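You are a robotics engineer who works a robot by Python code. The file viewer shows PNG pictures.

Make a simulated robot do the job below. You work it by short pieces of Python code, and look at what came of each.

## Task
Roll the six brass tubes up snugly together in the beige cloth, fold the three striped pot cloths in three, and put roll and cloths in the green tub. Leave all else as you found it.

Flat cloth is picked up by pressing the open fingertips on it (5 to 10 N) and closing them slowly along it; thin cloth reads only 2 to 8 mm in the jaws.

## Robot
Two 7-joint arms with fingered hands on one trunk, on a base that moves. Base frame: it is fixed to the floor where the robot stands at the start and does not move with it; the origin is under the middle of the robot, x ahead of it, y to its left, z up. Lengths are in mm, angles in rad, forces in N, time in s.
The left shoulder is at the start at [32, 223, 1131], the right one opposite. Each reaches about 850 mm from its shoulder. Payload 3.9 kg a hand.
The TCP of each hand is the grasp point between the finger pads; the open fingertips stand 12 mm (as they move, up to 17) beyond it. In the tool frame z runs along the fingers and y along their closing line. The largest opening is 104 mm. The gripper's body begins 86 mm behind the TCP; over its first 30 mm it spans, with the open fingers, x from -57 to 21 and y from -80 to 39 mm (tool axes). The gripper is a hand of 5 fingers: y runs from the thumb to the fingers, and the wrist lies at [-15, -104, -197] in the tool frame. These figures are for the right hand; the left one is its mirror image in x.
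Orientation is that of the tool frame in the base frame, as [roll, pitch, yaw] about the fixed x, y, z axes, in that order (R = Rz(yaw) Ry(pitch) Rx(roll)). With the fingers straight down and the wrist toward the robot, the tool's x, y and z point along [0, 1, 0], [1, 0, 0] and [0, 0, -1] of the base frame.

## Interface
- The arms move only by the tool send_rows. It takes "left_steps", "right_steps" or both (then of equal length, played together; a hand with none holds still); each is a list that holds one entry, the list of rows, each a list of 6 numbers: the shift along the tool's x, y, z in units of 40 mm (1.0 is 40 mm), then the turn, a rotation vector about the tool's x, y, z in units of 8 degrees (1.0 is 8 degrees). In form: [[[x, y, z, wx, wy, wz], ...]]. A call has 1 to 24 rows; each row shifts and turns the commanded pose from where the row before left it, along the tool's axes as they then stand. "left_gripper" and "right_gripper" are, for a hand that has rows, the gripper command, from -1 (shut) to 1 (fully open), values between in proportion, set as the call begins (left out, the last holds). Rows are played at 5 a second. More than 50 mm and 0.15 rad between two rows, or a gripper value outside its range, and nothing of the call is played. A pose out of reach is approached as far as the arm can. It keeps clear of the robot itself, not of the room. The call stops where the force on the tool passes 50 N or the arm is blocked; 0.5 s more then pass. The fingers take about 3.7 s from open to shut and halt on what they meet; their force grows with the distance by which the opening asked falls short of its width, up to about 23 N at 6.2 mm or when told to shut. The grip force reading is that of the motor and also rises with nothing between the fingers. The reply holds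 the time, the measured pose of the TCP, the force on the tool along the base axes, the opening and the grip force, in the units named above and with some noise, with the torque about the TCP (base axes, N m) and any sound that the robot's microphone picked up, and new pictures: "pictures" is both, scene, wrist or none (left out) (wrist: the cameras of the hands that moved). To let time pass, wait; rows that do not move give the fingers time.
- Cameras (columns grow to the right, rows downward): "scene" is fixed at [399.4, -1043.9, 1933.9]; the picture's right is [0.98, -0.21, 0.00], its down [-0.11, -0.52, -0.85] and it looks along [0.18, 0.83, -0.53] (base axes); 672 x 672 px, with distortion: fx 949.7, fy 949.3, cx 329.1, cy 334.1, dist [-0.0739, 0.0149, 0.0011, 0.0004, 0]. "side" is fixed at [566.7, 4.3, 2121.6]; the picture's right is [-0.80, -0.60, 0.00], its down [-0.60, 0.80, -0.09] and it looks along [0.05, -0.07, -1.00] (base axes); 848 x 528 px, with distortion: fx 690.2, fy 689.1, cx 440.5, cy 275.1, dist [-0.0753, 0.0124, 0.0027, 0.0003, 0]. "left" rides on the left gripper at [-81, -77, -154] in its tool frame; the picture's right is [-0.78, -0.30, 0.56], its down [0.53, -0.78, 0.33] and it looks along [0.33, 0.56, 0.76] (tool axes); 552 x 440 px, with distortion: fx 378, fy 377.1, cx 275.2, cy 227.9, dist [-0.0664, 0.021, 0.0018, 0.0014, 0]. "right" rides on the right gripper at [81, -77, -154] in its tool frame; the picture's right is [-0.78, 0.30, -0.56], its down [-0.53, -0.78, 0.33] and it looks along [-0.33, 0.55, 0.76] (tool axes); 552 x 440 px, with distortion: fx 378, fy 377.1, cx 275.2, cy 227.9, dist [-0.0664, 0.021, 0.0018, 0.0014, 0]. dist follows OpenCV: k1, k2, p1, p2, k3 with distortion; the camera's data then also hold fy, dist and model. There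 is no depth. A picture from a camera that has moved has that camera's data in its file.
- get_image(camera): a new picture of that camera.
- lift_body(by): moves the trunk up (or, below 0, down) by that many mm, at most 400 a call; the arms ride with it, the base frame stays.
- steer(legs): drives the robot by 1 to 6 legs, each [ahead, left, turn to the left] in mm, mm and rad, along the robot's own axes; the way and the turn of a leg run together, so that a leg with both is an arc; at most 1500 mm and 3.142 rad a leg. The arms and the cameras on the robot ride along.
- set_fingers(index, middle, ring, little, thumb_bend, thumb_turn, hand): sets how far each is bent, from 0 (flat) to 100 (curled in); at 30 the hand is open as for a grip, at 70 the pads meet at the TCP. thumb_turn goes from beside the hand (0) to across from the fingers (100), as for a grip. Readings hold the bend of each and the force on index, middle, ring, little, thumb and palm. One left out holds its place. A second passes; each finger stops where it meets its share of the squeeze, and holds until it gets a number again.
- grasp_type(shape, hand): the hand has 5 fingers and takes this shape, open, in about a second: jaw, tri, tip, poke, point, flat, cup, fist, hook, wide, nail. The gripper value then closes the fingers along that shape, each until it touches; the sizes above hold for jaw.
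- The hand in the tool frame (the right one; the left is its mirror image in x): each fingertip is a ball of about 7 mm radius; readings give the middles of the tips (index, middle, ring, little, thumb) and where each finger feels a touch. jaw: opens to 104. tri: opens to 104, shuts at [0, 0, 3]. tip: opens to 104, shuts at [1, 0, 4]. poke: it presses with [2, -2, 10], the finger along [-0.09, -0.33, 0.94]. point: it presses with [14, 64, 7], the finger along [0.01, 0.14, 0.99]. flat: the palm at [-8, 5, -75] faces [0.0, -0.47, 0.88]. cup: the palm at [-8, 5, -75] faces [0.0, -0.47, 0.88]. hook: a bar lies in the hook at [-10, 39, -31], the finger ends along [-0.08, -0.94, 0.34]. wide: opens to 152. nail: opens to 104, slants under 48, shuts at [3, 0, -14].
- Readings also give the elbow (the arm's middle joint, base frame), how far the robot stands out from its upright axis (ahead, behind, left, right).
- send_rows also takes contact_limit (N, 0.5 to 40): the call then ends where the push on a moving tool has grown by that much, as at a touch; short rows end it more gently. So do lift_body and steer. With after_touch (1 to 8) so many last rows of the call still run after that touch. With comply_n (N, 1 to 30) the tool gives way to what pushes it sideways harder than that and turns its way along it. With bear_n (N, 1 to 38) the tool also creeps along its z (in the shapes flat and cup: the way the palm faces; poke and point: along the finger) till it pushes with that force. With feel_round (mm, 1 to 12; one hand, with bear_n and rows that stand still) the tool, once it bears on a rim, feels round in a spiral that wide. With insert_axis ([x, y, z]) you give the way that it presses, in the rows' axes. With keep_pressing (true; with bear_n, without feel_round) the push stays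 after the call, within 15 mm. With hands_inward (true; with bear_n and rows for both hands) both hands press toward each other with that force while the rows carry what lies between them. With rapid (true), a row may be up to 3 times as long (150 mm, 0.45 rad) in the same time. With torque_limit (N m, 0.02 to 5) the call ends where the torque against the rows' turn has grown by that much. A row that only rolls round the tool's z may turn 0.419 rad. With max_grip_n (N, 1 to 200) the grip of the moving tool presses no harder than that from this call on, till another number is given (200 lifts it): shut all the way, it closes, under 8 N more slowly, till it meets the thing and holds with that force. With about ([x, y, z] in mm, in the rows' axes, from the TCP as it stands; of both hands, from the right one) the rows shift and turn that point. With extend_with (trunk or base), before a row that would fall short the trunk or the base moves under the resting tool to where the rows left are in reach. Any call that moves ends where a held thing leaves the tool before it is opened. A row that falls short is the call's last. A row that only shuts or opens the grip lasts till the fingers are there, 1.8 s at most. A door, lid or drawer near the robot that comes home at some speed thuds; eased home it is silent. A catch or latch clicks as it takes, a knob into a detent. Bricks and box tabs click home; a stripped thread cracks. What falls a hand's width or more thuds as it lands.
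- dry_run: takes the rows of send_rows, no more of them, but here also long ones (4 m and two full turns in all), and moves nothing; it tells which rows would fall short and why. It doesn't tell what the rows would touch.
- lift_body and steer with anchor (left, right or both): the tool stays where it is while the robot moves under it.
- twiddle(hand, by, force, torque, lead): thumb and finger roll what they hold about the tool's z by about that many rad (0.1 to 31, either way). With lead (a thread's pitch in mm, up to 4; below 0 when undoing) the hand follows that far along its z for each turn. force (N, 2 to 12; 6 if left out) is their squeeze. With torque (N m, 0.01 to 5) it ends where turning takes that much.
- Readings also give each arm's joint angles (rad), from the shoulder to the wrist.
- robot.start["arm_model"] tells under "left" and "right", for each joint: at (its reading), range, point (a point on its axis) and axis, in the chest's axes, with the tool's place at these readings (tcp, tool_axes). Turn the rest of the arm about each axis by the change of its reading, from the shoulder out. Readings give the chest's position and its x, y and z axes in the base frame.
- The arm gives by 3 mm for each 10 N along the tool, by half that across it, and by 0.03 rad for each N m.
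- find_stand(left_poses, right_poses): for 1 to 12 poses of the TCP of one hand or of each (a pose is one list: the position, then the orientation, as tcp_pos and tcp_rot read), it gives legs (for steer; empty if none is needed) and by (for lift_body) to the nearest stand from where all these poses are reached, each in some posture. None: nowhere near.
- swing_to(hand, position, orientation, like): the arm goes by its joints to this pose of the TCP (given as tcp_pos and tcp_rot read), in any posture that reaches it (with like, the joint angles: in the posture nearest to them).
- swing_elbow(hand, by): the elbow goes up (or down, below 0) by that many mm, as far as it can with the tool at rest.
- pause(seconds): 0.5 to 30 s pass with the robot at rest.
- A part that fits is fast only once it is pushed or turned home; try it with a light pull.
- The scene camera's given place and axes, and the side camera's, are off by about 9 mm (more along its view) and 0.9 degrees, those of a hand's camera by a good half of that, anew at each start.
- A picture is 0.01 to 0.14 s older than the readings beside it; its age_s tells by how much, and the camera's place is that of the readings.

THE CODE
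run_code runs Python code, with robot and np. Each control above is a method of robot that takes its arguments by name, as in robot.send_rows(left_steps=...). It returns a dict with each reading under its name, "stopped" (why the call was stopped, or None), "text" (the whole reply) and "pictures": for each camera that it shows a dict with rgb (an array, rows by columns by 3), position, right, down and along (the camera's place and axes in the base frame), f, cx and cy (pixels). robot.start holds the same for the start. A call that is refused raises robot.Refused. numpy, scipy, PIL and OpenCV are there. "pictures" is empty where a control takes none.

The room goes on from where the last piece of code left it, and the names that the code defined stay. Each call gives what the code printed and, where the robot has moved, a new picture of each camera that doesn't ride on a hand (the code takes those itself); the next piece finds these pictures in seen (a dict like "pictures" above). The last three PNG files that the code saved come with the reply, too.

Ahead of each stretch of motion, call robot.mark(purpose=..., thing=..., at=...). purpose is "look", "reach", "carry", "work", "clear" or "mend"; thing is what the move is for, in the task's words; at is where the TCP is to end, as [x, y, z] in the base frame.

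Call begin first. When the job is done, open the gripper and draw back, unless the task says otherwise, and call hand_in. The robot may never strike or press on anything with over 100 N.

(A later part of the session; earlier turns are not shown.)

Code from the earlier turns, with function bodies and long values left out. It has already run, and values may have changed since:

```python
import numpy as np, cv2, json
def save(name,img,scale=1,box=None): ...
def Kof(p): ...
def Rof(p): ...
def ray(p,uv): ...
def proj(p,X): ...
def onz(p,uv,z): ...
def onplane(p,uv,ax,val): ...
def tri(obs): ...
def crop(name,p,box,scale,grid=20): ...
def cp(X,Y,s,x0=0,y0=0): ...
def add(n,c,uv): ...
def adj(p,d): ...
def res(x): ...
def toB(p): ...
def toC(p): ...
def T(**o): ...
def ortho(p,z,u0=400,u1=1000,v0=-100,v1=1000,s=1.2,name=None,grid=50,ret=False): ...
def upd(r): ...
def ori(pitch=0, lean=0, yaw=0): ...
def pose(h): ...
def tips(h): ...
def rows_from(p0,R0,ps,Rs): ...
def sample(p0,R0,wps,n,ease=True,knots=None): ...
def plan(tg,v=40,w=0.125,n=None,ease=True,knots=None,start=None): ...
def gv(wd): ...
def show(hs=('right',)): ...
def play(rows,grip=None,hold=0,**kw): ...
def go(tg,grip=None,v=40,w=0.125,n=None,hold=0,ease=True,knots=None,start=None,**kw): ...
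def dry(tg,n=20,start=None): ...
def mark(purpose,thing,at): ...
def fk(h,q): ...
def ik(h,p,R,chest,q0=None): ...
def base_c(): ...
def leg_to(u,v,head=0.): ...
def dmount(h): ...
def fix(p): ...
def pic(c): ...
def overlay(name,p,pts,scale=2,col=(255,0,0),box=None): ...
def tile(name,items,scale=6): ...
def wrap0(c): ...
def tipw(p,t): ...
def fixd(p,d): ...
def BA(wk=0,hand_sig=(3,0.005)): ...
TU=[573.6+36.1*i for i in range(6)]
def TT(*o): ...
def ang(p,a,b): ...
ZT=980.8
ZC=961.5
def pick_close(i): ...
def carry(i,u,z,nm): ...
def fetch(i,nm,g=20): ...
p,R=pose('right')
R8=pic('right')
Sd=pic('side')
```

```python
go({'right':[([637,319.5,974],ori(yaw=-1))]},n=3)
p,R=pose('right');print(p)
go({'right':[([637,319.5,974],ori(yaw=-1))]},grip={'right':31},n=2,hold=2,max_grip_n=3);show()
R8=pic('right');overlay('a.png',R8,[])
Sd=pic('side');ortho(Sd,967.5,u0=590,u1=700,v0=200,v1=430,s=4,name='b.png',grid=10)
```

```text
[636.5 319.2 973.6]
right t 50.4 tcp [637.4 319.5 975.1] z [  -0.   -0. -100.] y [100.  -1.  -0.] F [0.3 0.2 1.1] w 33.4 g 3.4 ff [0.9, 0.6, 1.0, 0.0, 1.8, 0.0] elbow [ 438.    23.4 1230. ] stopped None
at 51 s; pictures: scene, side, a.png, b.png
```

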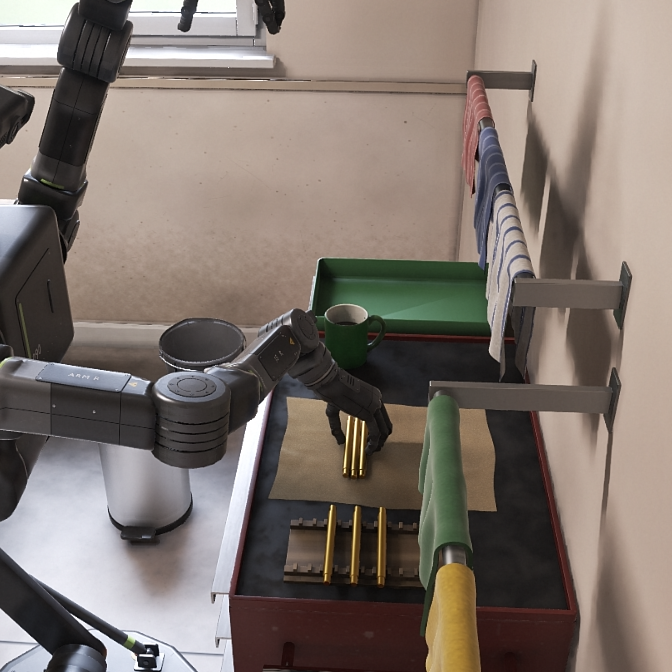

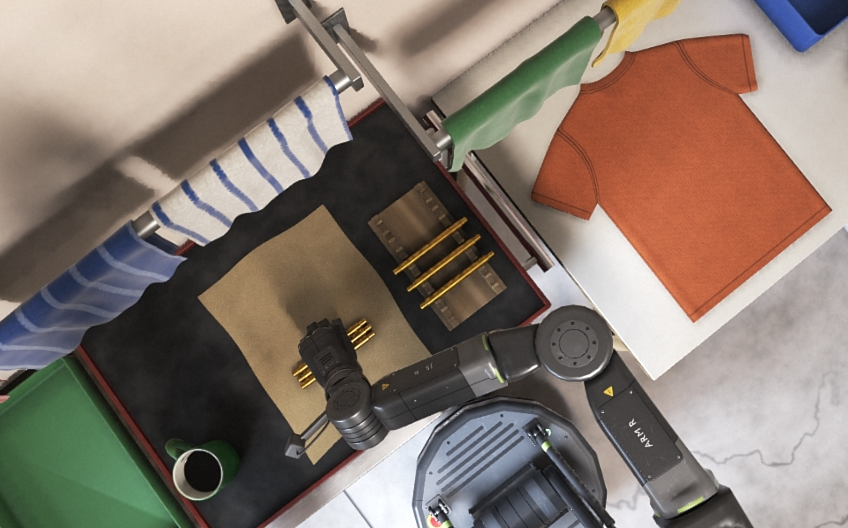

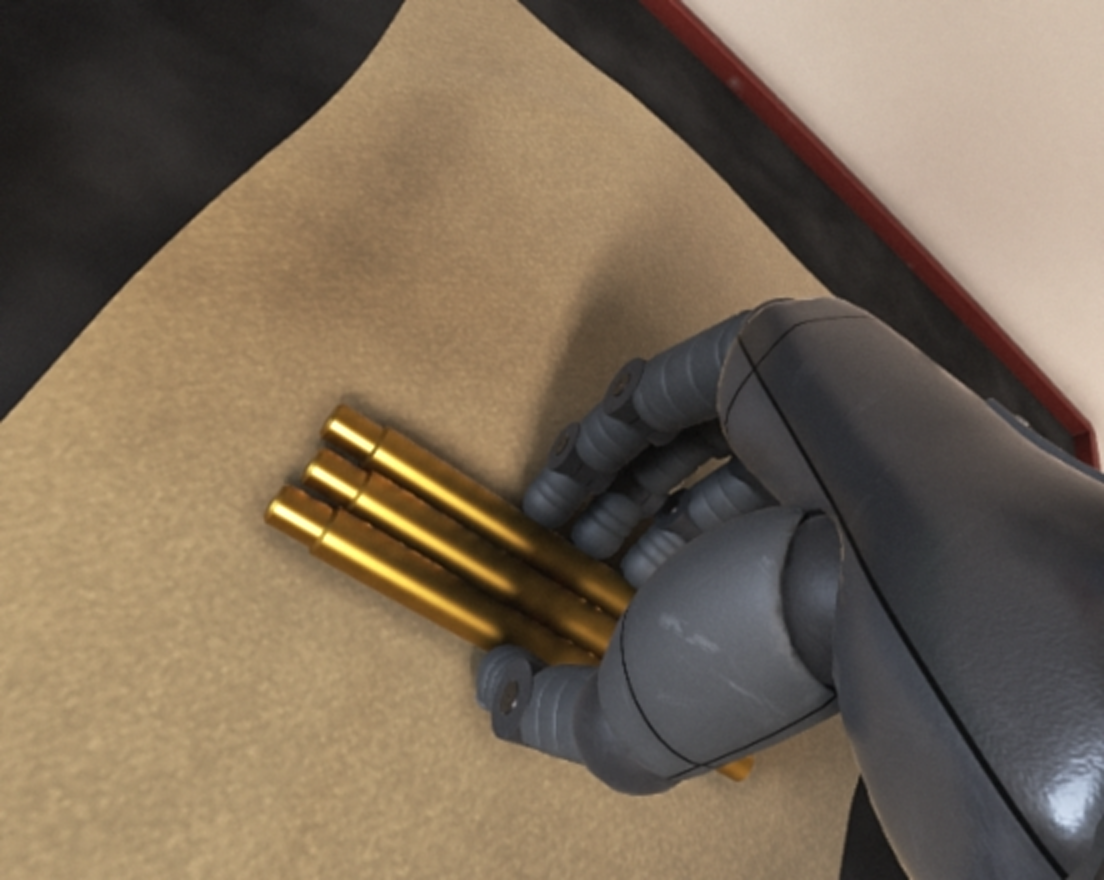

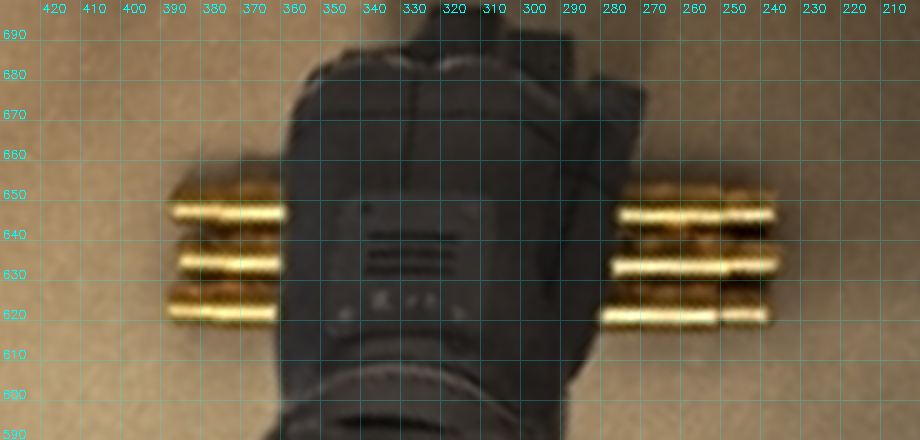

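```python
p,R=pose('right')
mark('clear','three bottom tubes',[637,319,995])
go({'right':[(p+[0,0,1],R),(p+[0,0,4],R),([637,319,996],ori())]},grip={'right':40},n=4,knots=[0,.35,.55,1],ease=False)
def lay(u,z,nm,R=None):
    R=ori(yaw=-1) if R is None else R
    p,_=pose('right')
    go({'right':[(p,R)]},grip={'right':19},n=3,ease=False);show()
def carry(i,u,z,nm,R=None):
    R=ori(yaw=-1) if R is None else R
    mark('carry',nm,[u,320,z])
    go({'right':[([TU[i],85,1002],ori()),([TU[i]*.8+u*.2,130,max(1020,z+28)],ori()),([u,295,z+22],R),([u,320,z],R)]},v=30);show();print(tips('right')[[0,1,4]])
def fetch(i,nm,g=20,up=22):
    p,R=pose('right')
    mark('reach',nm,[TU[i],84,980])
    go({'right':[(p+[0,-2,up],R),([(p[0]+TU[i])/2,190,max(1022,p[2]+up+3)],ori()),([TU[i]+1.5,86,1010],ori()),([TU[i]+1.5,84,994],ori())]},grip={'right':g},v=35)
    r=go({'right':[([TU[i]+1.5,84,981.5],ori())]},v=6,ease=False,contact_limit=3);show()
    return r['stopped'] is None
if fetch(3,'fourth brass tube',up=12):
    Sd=pic('side');ortho(Sd,967.5,u0=590,u1=700,v0=200,v1=430,s=4,name='a.png',grid=10)
    pick_close(3)
    carry(3,631,986.5,'fourth brass tube')
    Sd=pic('side');ortho(Sd,975,u0=590,u1=700,v0=200,v1=430,s=4,name='b.png',grid=10)
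    R8=pic('right');overlay('c.png',R8,[])
```

```text
right t 56.8 tcp [683.   83.5 981.7] z [  -0.   -0. -100.] y [100.   0.  -0.] F [-0.   0.1 -0.3] w 20.2 g 0.0 ff [0.0, 0.0, 0.0, 0.0, 0.1, 0.0] elbow [ 376.  -147.8 1243. ] stopped None
right t 58.3 tcp [682.2  84.5 979.7] z [  -0.   -0. -100.] y [100.   1.  -0.] F [ 0.3 -0.  -0.2] w 4.3 g 6.8 ff [4.8, 1.2, 1.7, 0.1, 6.6, 0.0] elbow [ 376.  -147.8 1242. ] stopped None
[[689.8  90.2 975.7]
 [690.4  73.5 974.9]
 [669.5  84.5 976.1]]
right t 62.1 tcp [632.2 319.3 985.2] z [   0.   -0. -100.] y [100.  -2.   0.] F [-0.   0.1 -0.5] w 4.3 g 7.2 ff [4.1, 0.6, 2.0, 0.0, 6.7, 0.1] elbow [ 438.8   20.5 1235. ] stopped None
[[639.8 325.6 980.6]
 [640.2 308.1 980.4]
 [619.7 319.5 981.8]]
at 62 s; pictures: scene, side, a.png, b.png, c.png
```

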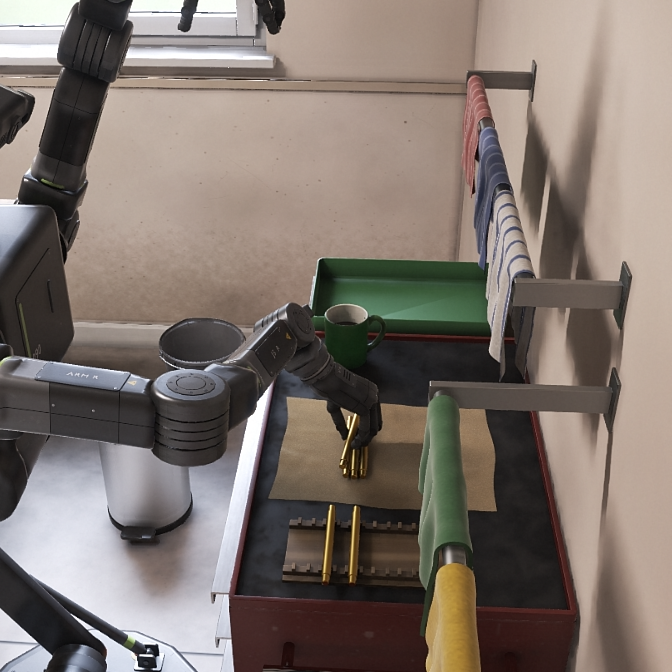

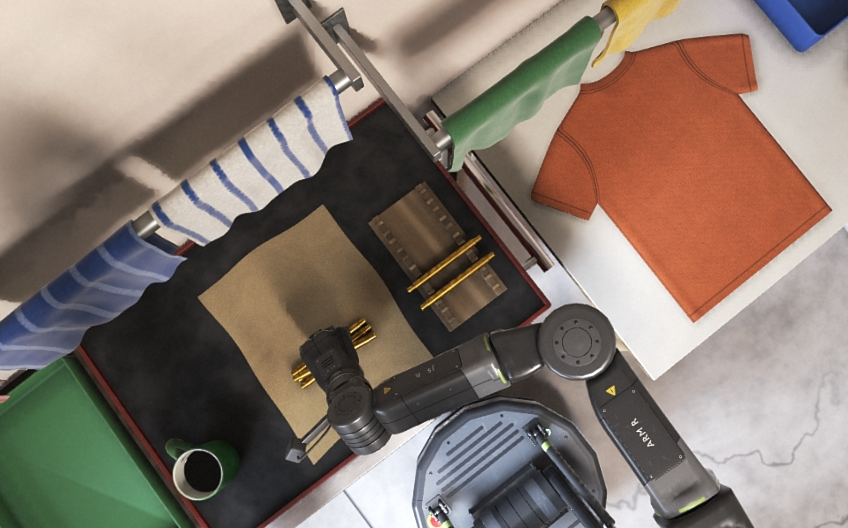

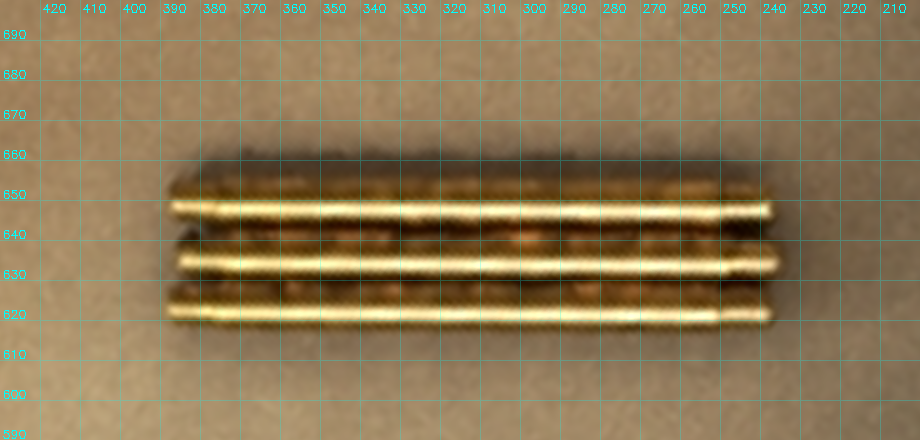

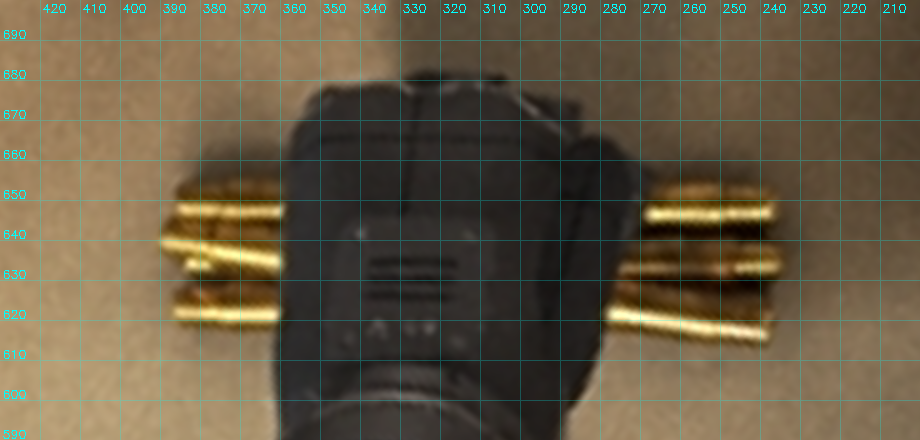

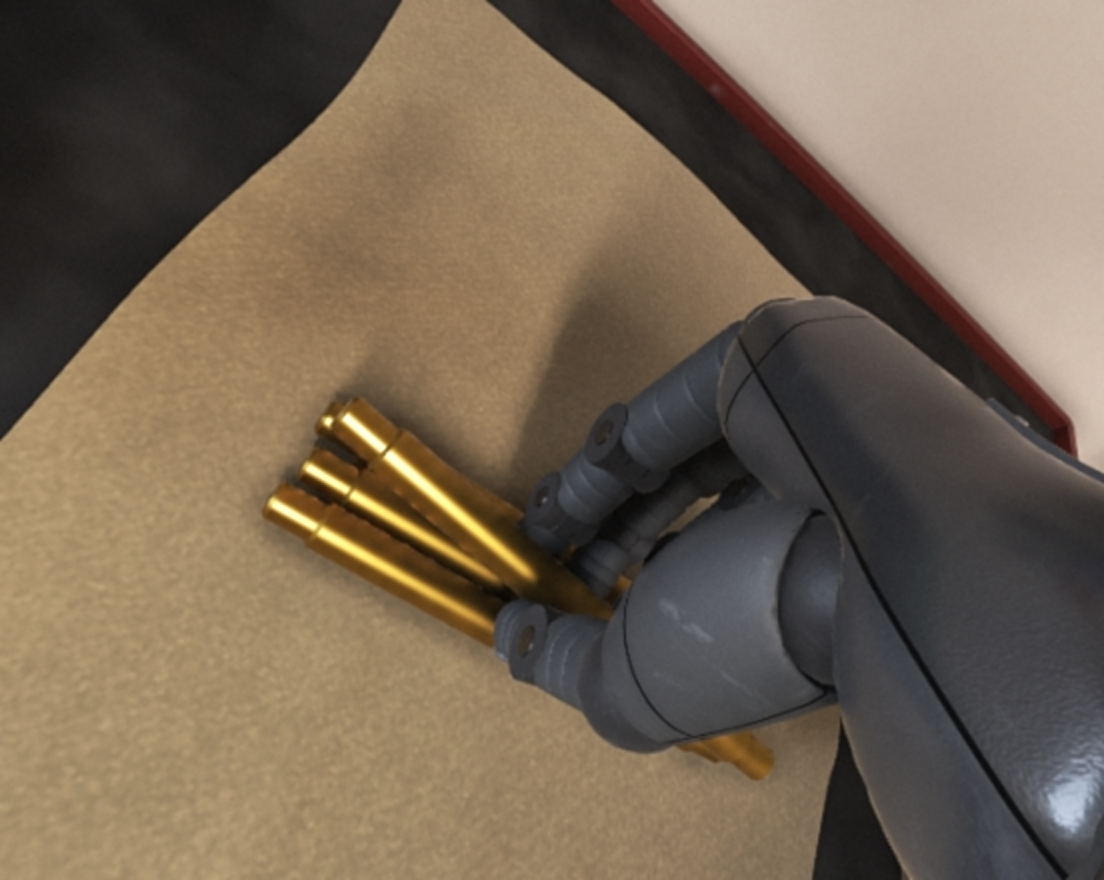

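```python
go({'right':[([631.5,319.5,986],ori(yaw=2))]},n=1)
p,R=pose('right')
go({'right':[(p,R)]},grip={'right':20},n=3,ease=False);show()
Sd=pic('side');ortho(Sd,975,u0=590,u1=700,v0=200,v1=430,s=4,name='a.png',grid=10)
R8=pic('right');overlay('b.png',R8,[])
ortho(Sd,ZT,u0=540,u1=800,v0=-20,v1=170,s=3,name='c.png',grid=10)
```

```text
right t 64.3 tcp [631.1 319.8 986.7] z [   0.    0. -100.] y [100.   4.   0.] F [-0.1  0.2 -0.1] w 20.8 g 0.0 ff [0.0, 0.1, 0.0, 0.0, 0.0, 0.0] elbow [ 438.2   15.2 1236. ] stopped None
at 64 s; pictures: scene, side, a.png, b.png, c.png
```

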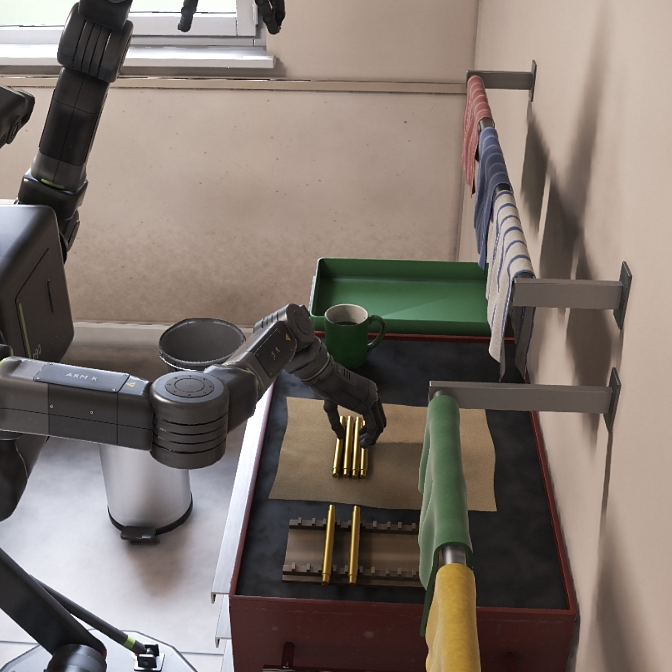

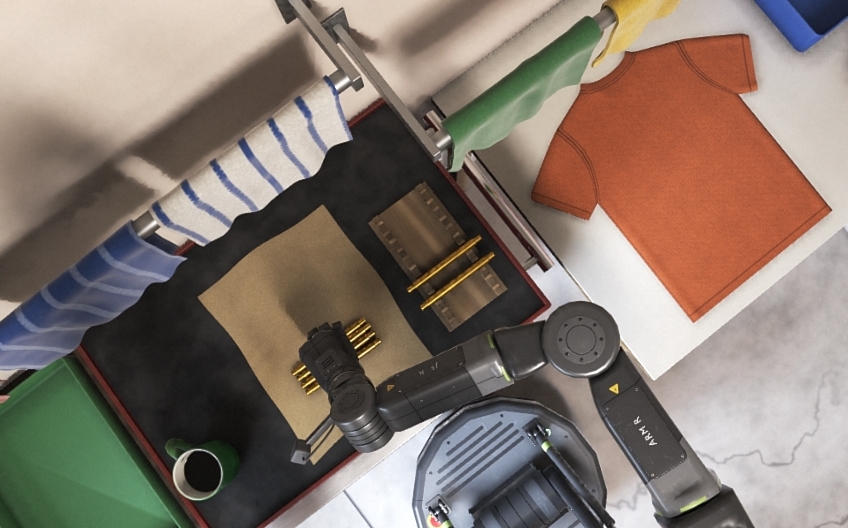

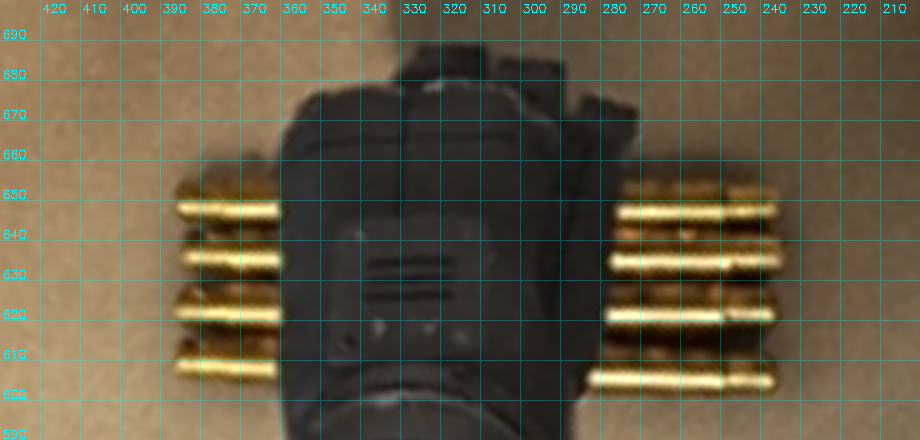

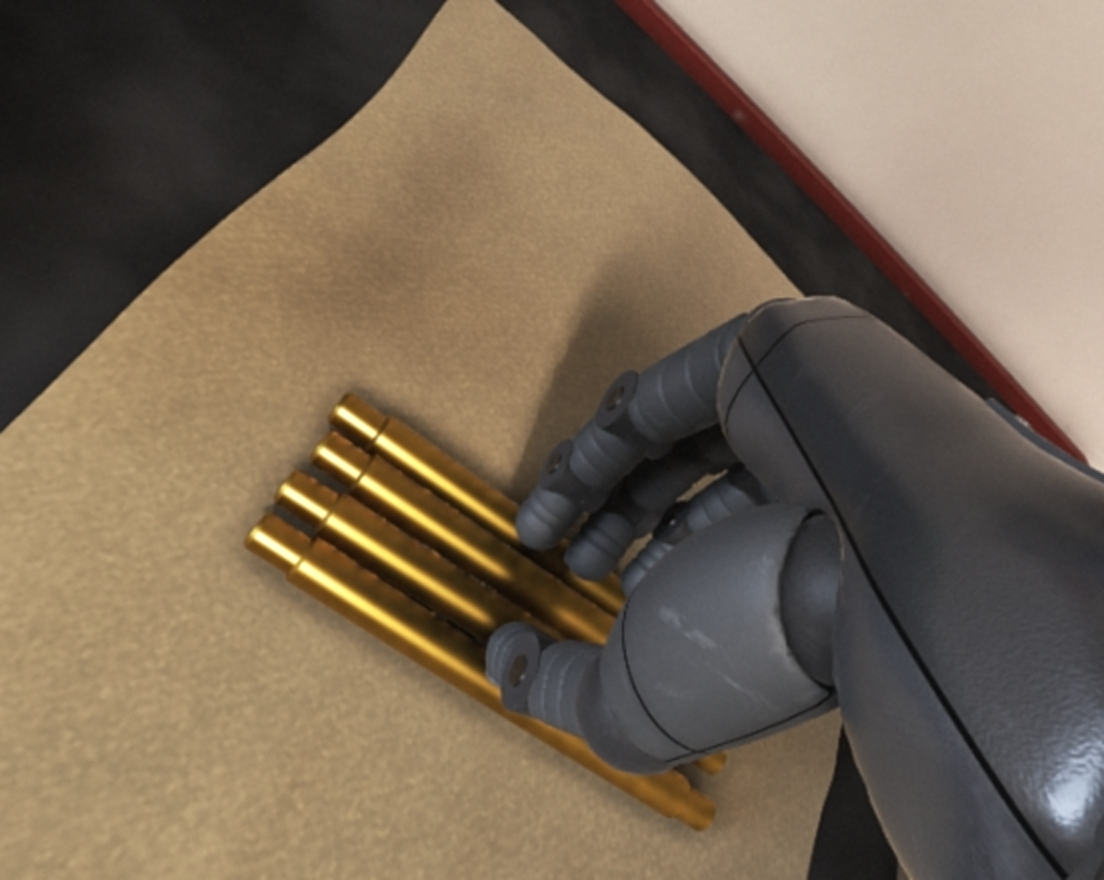

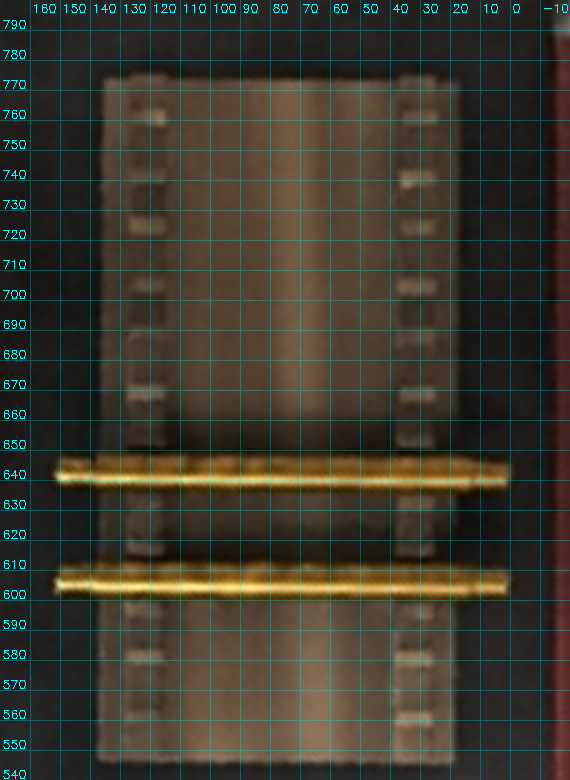

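```python
TU[1]=606.5;TU[2]=642.5
def pick_close(i):
    go({'right':[([TU[i]+1.5,84,980.3],ori())]},grip={'right':0},n=2,hold=3,max_grip_n=7);show()
if fetch(2,'fifth brass tube',up=16):
    pick_close(2)
    carry(2,595.5,986,'fifth brass tube',ori(yaw=-1.5))
    p,R=pose('right');go({'right':[(p,R)]},grip={'right':20},n=3,ease=False);show()
    Sd=pic('side');ortho(Sd,967.5,u0=560,u1=680,v0=200,v1=430,s=4,name='a.png',grid=10)
```

```text
right t 68.8 tcp [644.   84.5 981.6] z [  -0.    0. -100.] y [100.   0.  -0.] F [-0.1 -0.  -0.1] w 20.8 g 0.1 ff [0.1, 0.0, 0.0, 0.1, 0.0, 0.1] elbow [ 360.8 -167.6 1242. ] stopped None
right t 70.3 tcp [644.1  83.6 980.6] z [  -0.    0. -100.] y [100.   0.  -0.] F [0.1 0.1 0. ] w 8.2 g 6.9 ff [2.6, 2.8, 1.3, 0.0, 7.0, 0.0] elbow [ 359.9 -167.9 1242. ] stopped None
right t 74.1 tcp [596.9 320.2 984.8] z [   0.   -1. -100.] y [100.  -3.   0.] F [-0.1  0.1 -0.5] w 7.6 g 6.8 ff [2.8, 3.0, 0.4, 0.1, 6.7, 0.1] elbow [ 438.2   15.2 1234. ] stopped None
[[607.7 325.2 980.8]
 [605.8 307.5 981.4]
 [584.6 320.8 982.1]]
right t 75.8 tcp [597.1 320.  985. ] z [   0.   -1. -100.] y [100.  -3.   0.] F [-0.1  0.1  0.2] w 18.8 g 0.0 ff [0.1, 0.2, 0.0, 0.0, 0.0, 0.1] elbow [ 438.2   15.2 1234. ] stopped None
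at 76 s; pictures: scene, side, a.png
```

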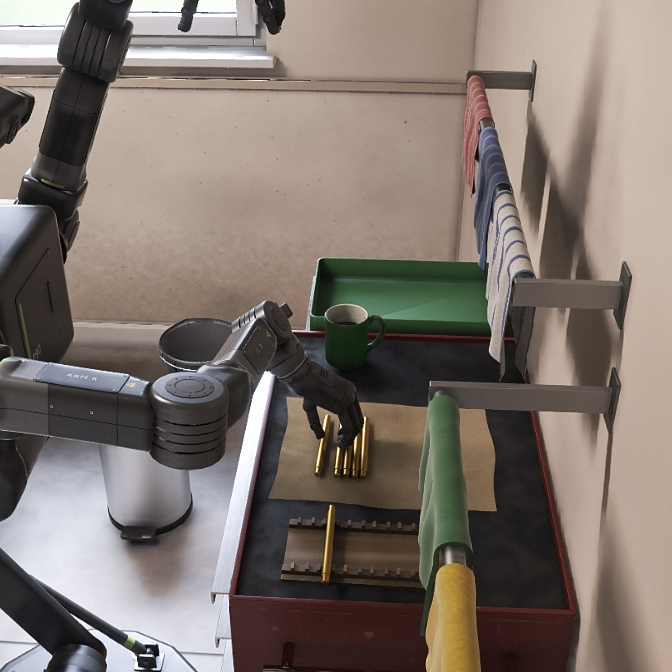

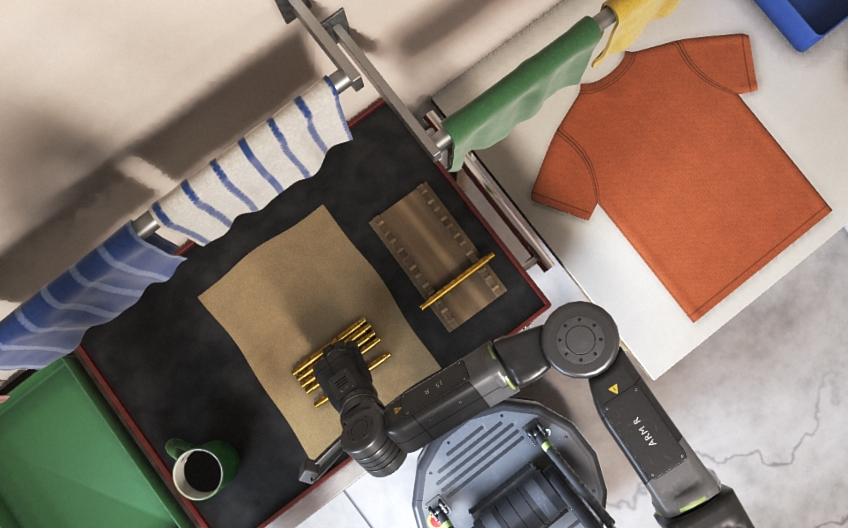

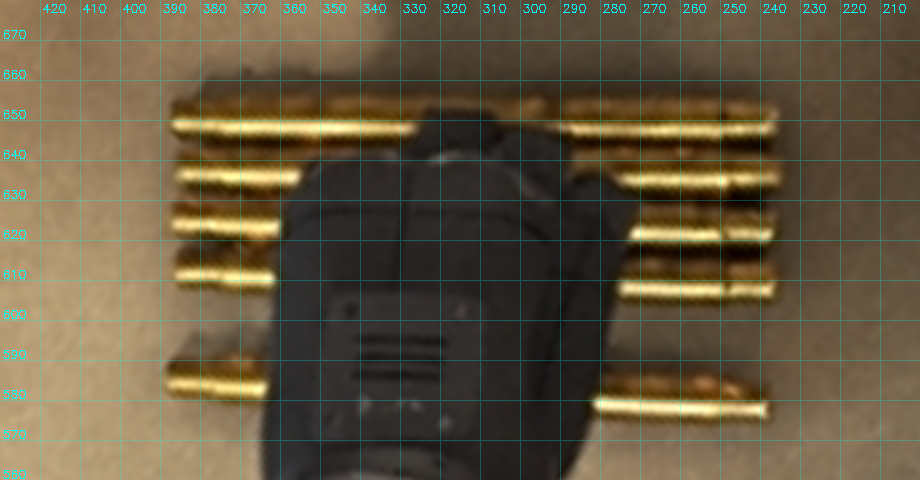

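```python
if fetch(1,'sixth brass tube',up=16):
    pick_close(1)
    carry(1,597,986.5,'sixth brass tube',ori(yaw=-1.5))
    p,R=pose('right');go({'right':[(p,R)]},grip={'right':22},n=3,ease=False);show()
    Sd=pic('side');ortho(Sd,967.5,u0=560,u1=680,v0=200,v1=430,s=4,name='a.png',grid=10)
    R8=pic('right');overlay('b.png',R8,[])
```

```text
right t 80.5 tcp [608.5  83.6 981.9] z [  -0.   -0. -100.] y [100.  -0.  -0.] F [ 0.1 -0.1 -0.1] w 18.8 g 0.0 ff [0.0, 0.0, 0.1, 0.0, 0.0, 0.0] elbow [ 348.1 -181.6 1243. ] stopped None
right t 81.6 tcp [608.   84.2 980.6] z [   1.   -0. -100.] y [100.  -0.   1.] F [-0.2 -0.3 -0.1] w 6.8 g 6.6 ff [3.4, 1.3, 2.0, 0.1, 7.1, 0.1] elbow [ 347.1 -181.7 1242. ] stopped None
right t 85.4 tcp [596.5 319.2 987.1] z [   0.    1. -100.] y [100.  -2.   0.] F [-0.   0.1 -0.6] w 5.4 g 6.7 ff [4.4, 1.5, 1.2, 0.0, 7.1, 0.0] elbow [ 437.7    9.8 1235. ] stopped None
[[607.3 324.7 983.5]
 [606.4 307.7 982.8]
 [585.5 319.4 984.7]]
right t 87.1 tcp [596.5 319.3 987.3] z [  -0.    1. -100.] y [100.  -2.  -0.] F [-0.   0.1 -0.1] w 19.2 g 0.1 ff [0.0, 0.0, 0.0, 0.0, 0.0, 0.0] elbow [ 437.4   10.8 1235. ] stopped None
at 87 s; pictures: scene, side, a.png, b.png
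```

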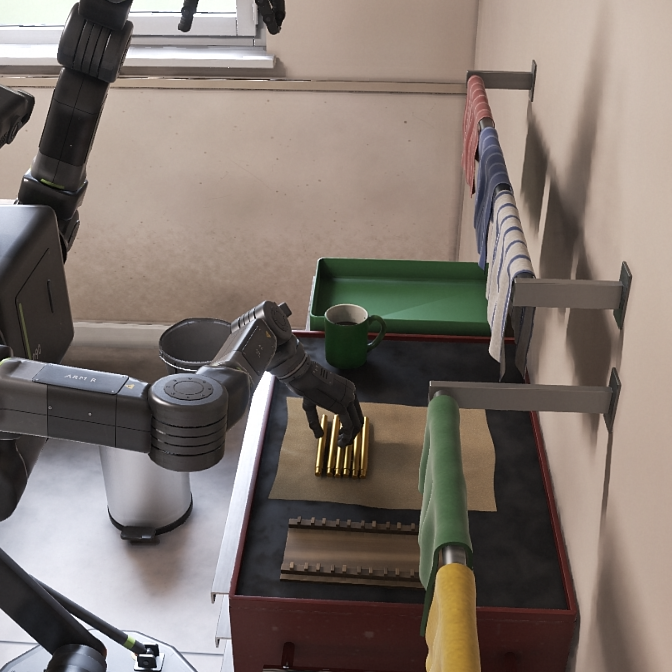

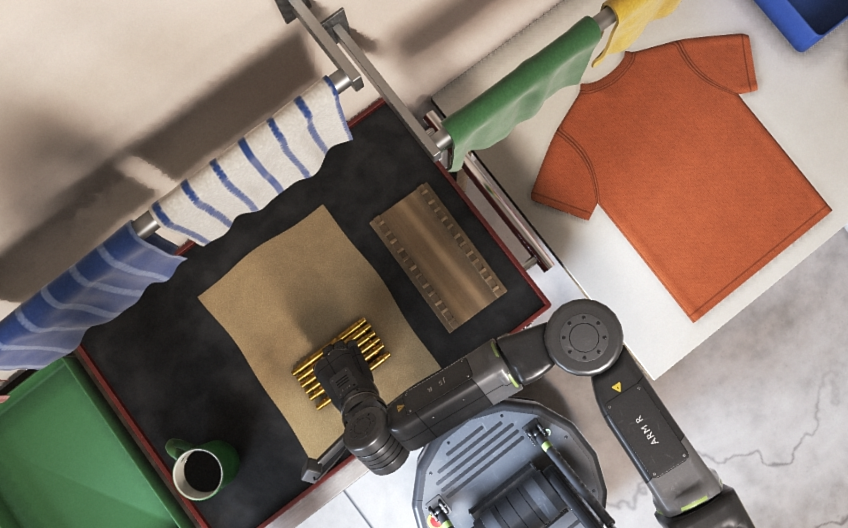

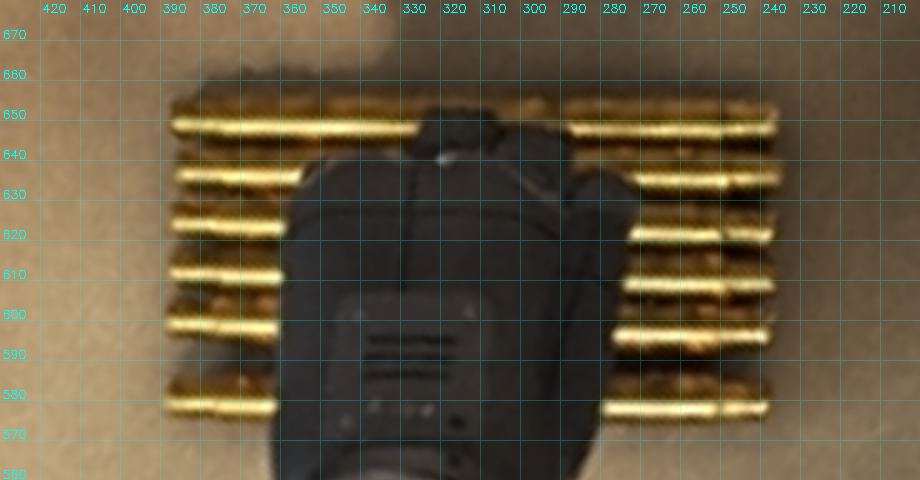

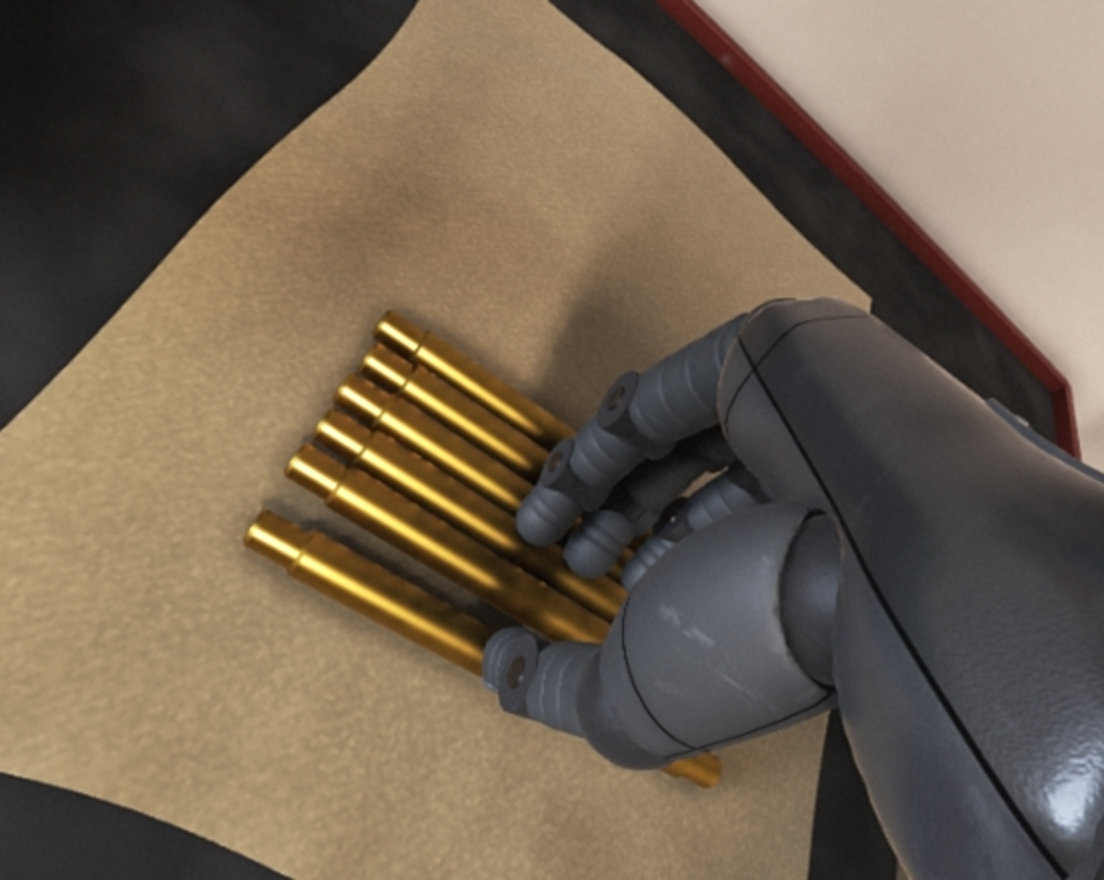

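```python
def OR(pitch=0,lean=8,yaw=17): return ori(pitch,-lean,yaw)
def OL(pitch=0,lean=8,yaw=17): return ori(pitch,lean,-yaw)
for sep,ln,yw in[(60,8,17),(62,8,22),(56,8,25)]:
    print(sep,ln,yw,'cam',OR(0,ln,yw)@np.array([81,-77,-154.]))
    tg={'right':[([560,280,1005],OR(0,ln,yw)),([533,312.5-sep,975],OR(0,ln,yw))],'left':[([520,400,1100],OL(0,ln,yw)),([536,312.5+sep,975],OL(0,ln,yw))]}
    dry(tg)
```

```text
60 8 17 cam [-90.8  33.7 163.8]
every row is in reach
left fingertips at the last pose, as now bent (base frame): [[661.0, 177.0, 974.0], [671.0, 191.0, 971.0], [681.0, 205.0, 972.0], [688.0, 221.0, 989.0], [566.0, 246.0, 974.0]]
right fingertips at the last pose, as now bent (base frame): [[599.0, 106.0, 972.0], [599.0, 90.0, 970.0], [600.0, 72.0, 971.0], [603.0, 57.0, 981.0], [562.0, 100.0, 971.0]]
62 8 22 cam [-93.4  25.7 163.8]
every row is in reach
left fingertips at the last pose, as now bent (base frame): [[658.0, 175.0, 974.0], [669.0, 188.0, 971.0], [681.0, 201.0, 972.0], [689.0, 217.0, 989.0], [569.0, 252.0, 974.0]]
right fingertips at the last pose, as now bent (base frame): [[598.0, 106.0, 972.0], [599.0, 89.0, 969.0], [602.0, 72.0, 971.0], [606.0, 57.0, 981.0], [562.0, 96.0, 971.0]]
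56 8 25 cam [-94.6  20.7 163.8]
every row is in reach
left fingertips at the last pose, as now bent (base frame): [[654.0, 167.0, 974.0], [666.0, 179.0, 971.0], [678.0, 192.0, 972.0], [687.0, 207.0, 989.0], [569.0, 248.0, 974.0]]
right fingertips at the last pose, as now bent (base frame): [[599.0, 113.0, 972.0], [602.0, 96.0, 969.0], [605.0, 79.0, 971.0], [610.0, 64.0, 981.0], [563.0, 101.0, 971.0]]
at 87 s; pictures: scene, side
```

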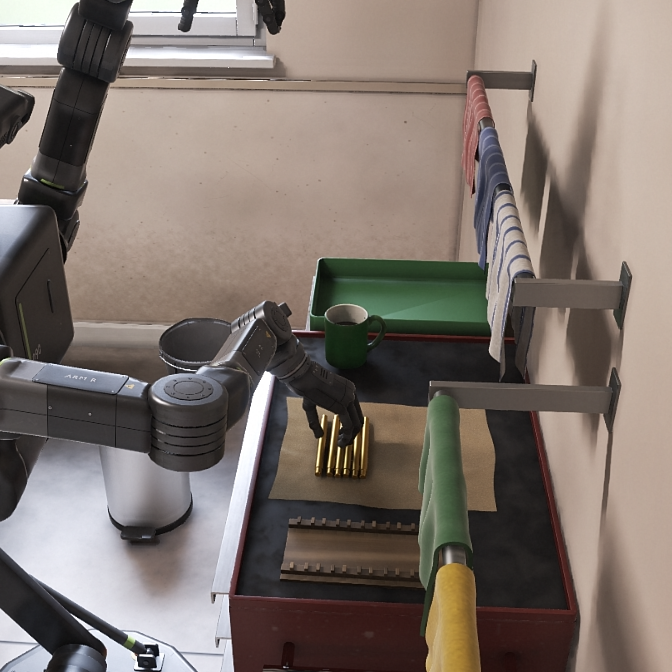

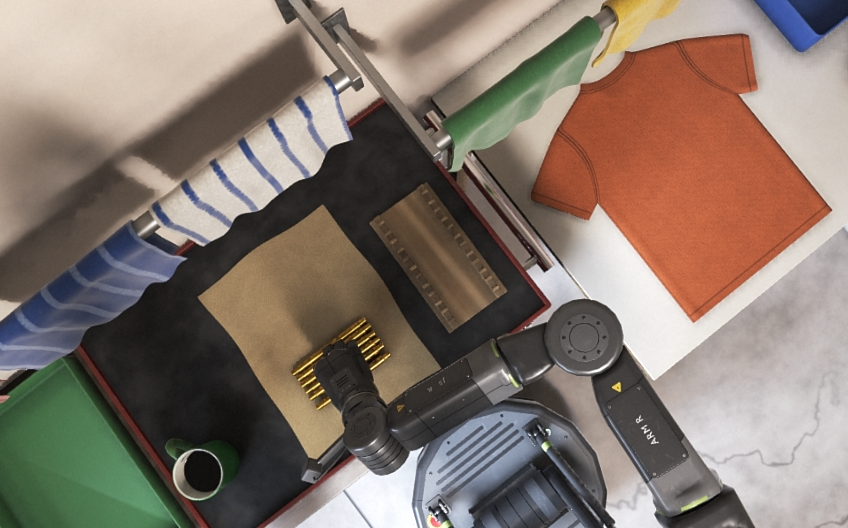

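```python
VC=312.5
def OR(pitch=0,lean=8,yaw=20): return ori(pitch,-lean,yaw)
def OL(pitch=0,lean=8,yaw=20): return ori(pitch,lean,-yaw)
mark('reach','near hem of the beige cloth',[532,VC-58,973])
pl,Rl=pose('left');pr,Rr=pose('right')
tg={'right':[([590,312,1005],Rr),([555,270,1012],OR(2)),([532,VC-58,998],OR(2)),([532,VC-58,988],OR(2))],
    'left':[([480,385,1450],OL(2,4,10)),([515,400,1180],OL(2)),([534,VC+62,1030],OL(2)),([535,VC+58,988],OL(2))]}
go(tg,grip={'right':32,'left':32},v=46,knots=[0,.25,.65,.9,1]);show(('left','right'))
print(tips('left'),tips('right'))
R9=pic('right');L9=pic('left');overlay('a.png',R9,list(tips('right'))+[[508.2,185.2,ZC]]);overlay('b.png',L9,list(tips('left'))+[[510.5,448.8,ZC],[580,388,967.5],[649.5,387,967.5]])
```

```text
left t 92.4 tcp [534.1 370.3 989.6] z [ -2. -14. -99.] y [ 94. -34.   3.] F [0.  0.2 0.2] w 33.9 g 0.0 ff [0.0, 0.0, 0.0, 0.1, 0.0, 0.0] elbow [ 345.2  719.3 1274. ] stopped None
right t 92.4 tcp [531.6 254.3 988.7] z [ -1.  14. -99.] y [94. 34.  4.] F [-0.1  0.2 -0.1] w 27.6 g 0.1 ff [0.1, 0.0, 0.0, 0.0, 0.0, 0.1] elbow [ 394.5 -117.6 1228. ] stopped None
[[553.4 356.5 987.4]
 [559.5 372.2 984.2]
 [565.6 387.5 986.8]
 [571.7 402.4 996.8]
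 [512.  377.4 986.3]] [[551.5 268.6 986.7]
 [556.6 252.2 983.7]
 [562.6 235.5 986. ]
 [569.8 221.8 995.6]
 [509.2 247.2 984.7]]
at 92 s; pictures: scene, side, a.png, b.png
```

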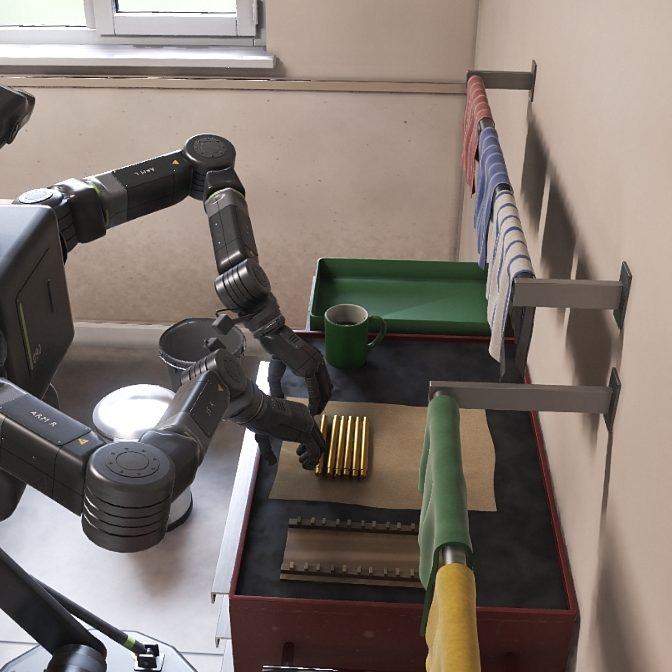

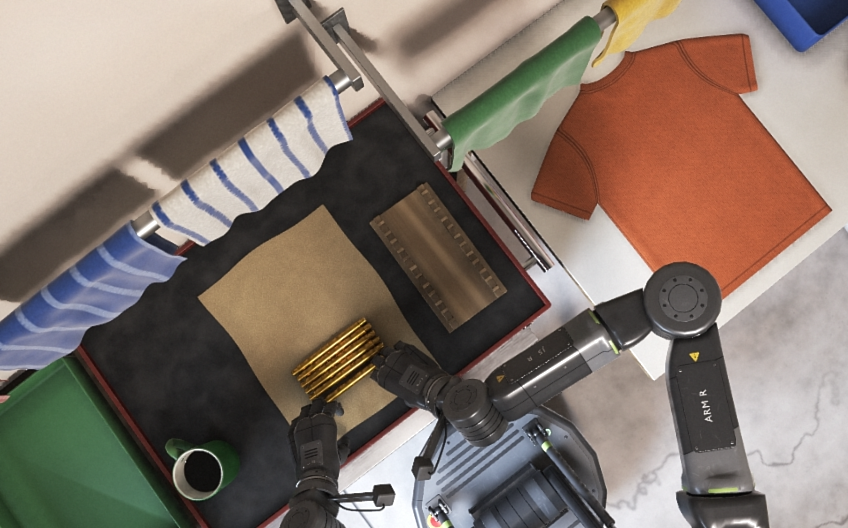

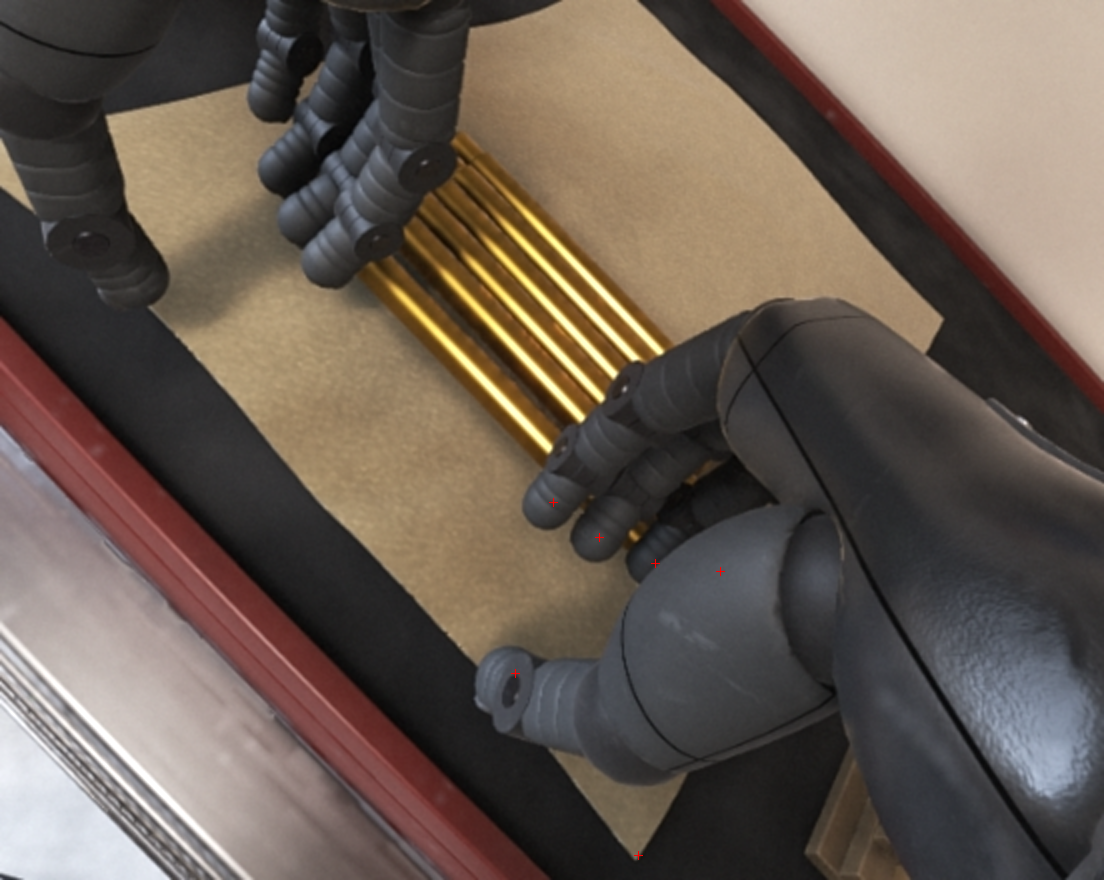

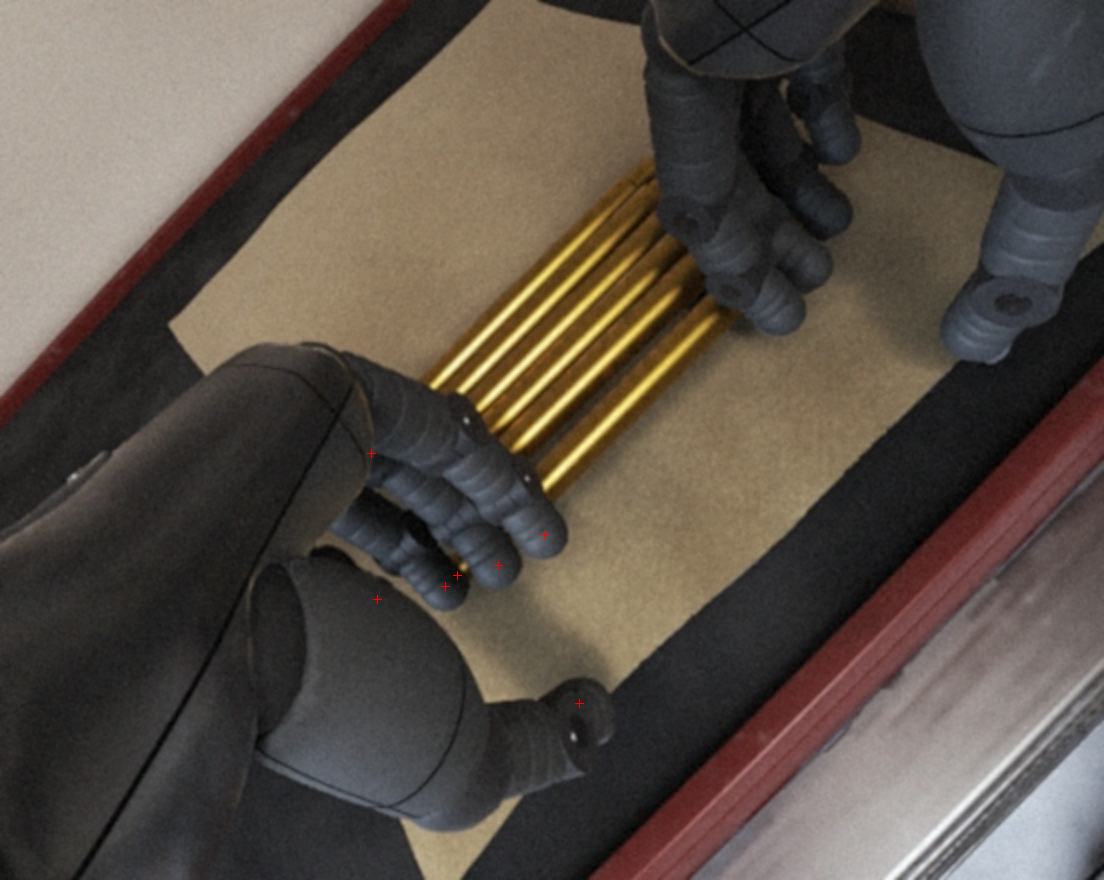

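```python
Z6=[[0.]*6]
def still(hs,n,grip=None,**kw): return play({h:Z6*n for h in hs},grip,**kw)
LR=('left','right')
go({'right':[([533.5,VC-58,975.5],OR(2))],'left':[([536.5,VC+58,975.5],OL(2))]},n=3)
mark('work','near hem of the beige cloth',[534,VC-58,971])
still(LR,4,bear_n=6);show(LR);print(tips('left')[:,2],tips('right')[:,2])
still(LR,8,{'left':0,'right':0},bear_n=6,max_grip_n=200);show(LR)
R9=pic('right');L9=pic('left');save('a.png',R9,2);save('b.png',L9,2)
```

```text
left t 94.6 tcp [536.2 370.  972.9] z [ -1. -14. -99.] y [ 94. -35.   4.] F [-0.7  1.1  6.4] w 34.5 g 0.0 ff [0.1, 0.1, 0.1, 0.0, 6.2, 0.0] elbow [ 349.2  716.2 1266. ] stopped None
right t 94.6 tcp [533.7 255.3 972.8] z [ -2.  14. -99.] y [94. 34.  4.] F [ 0.5 -1.   6.4] w 32.9 g 0.1 ff [0.1, 2.1, 0.3, 0.0, 2.4, 0.0] elbow [ 393.3 -116.9 1218. ] stopped None
[970.8 967.6 970.2 980.2 969.5] [970.8 967.7 969.8 979.3 969.3]
left t 98.4 tcp [536.7 369.3 974. ] z [ -1. -14. -99.] y [ 94. -35.   4.] F [ 0.5 -2.   5.4] w 0.0 g 22.7 ff [0.1, 0.1, 0.1, 0.1, 0.1, 0.0] elbow [ 348.3  715.9 1266. ] stopped None
right t 98.4 tcp [533.1 256.8 972.3] z [ -2.  15. -99.] y [94. 34.  3.] F [-0.4  2.1  6.7] w 0.0 g 22.6 ff [0.0, 0.3, 0.2, 0.0, 1.8, 0.0] elbow [ 394.3 -116.7 1217. ] stopped None
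at 98 s; pictures: scene, side, a.png, b.png
```

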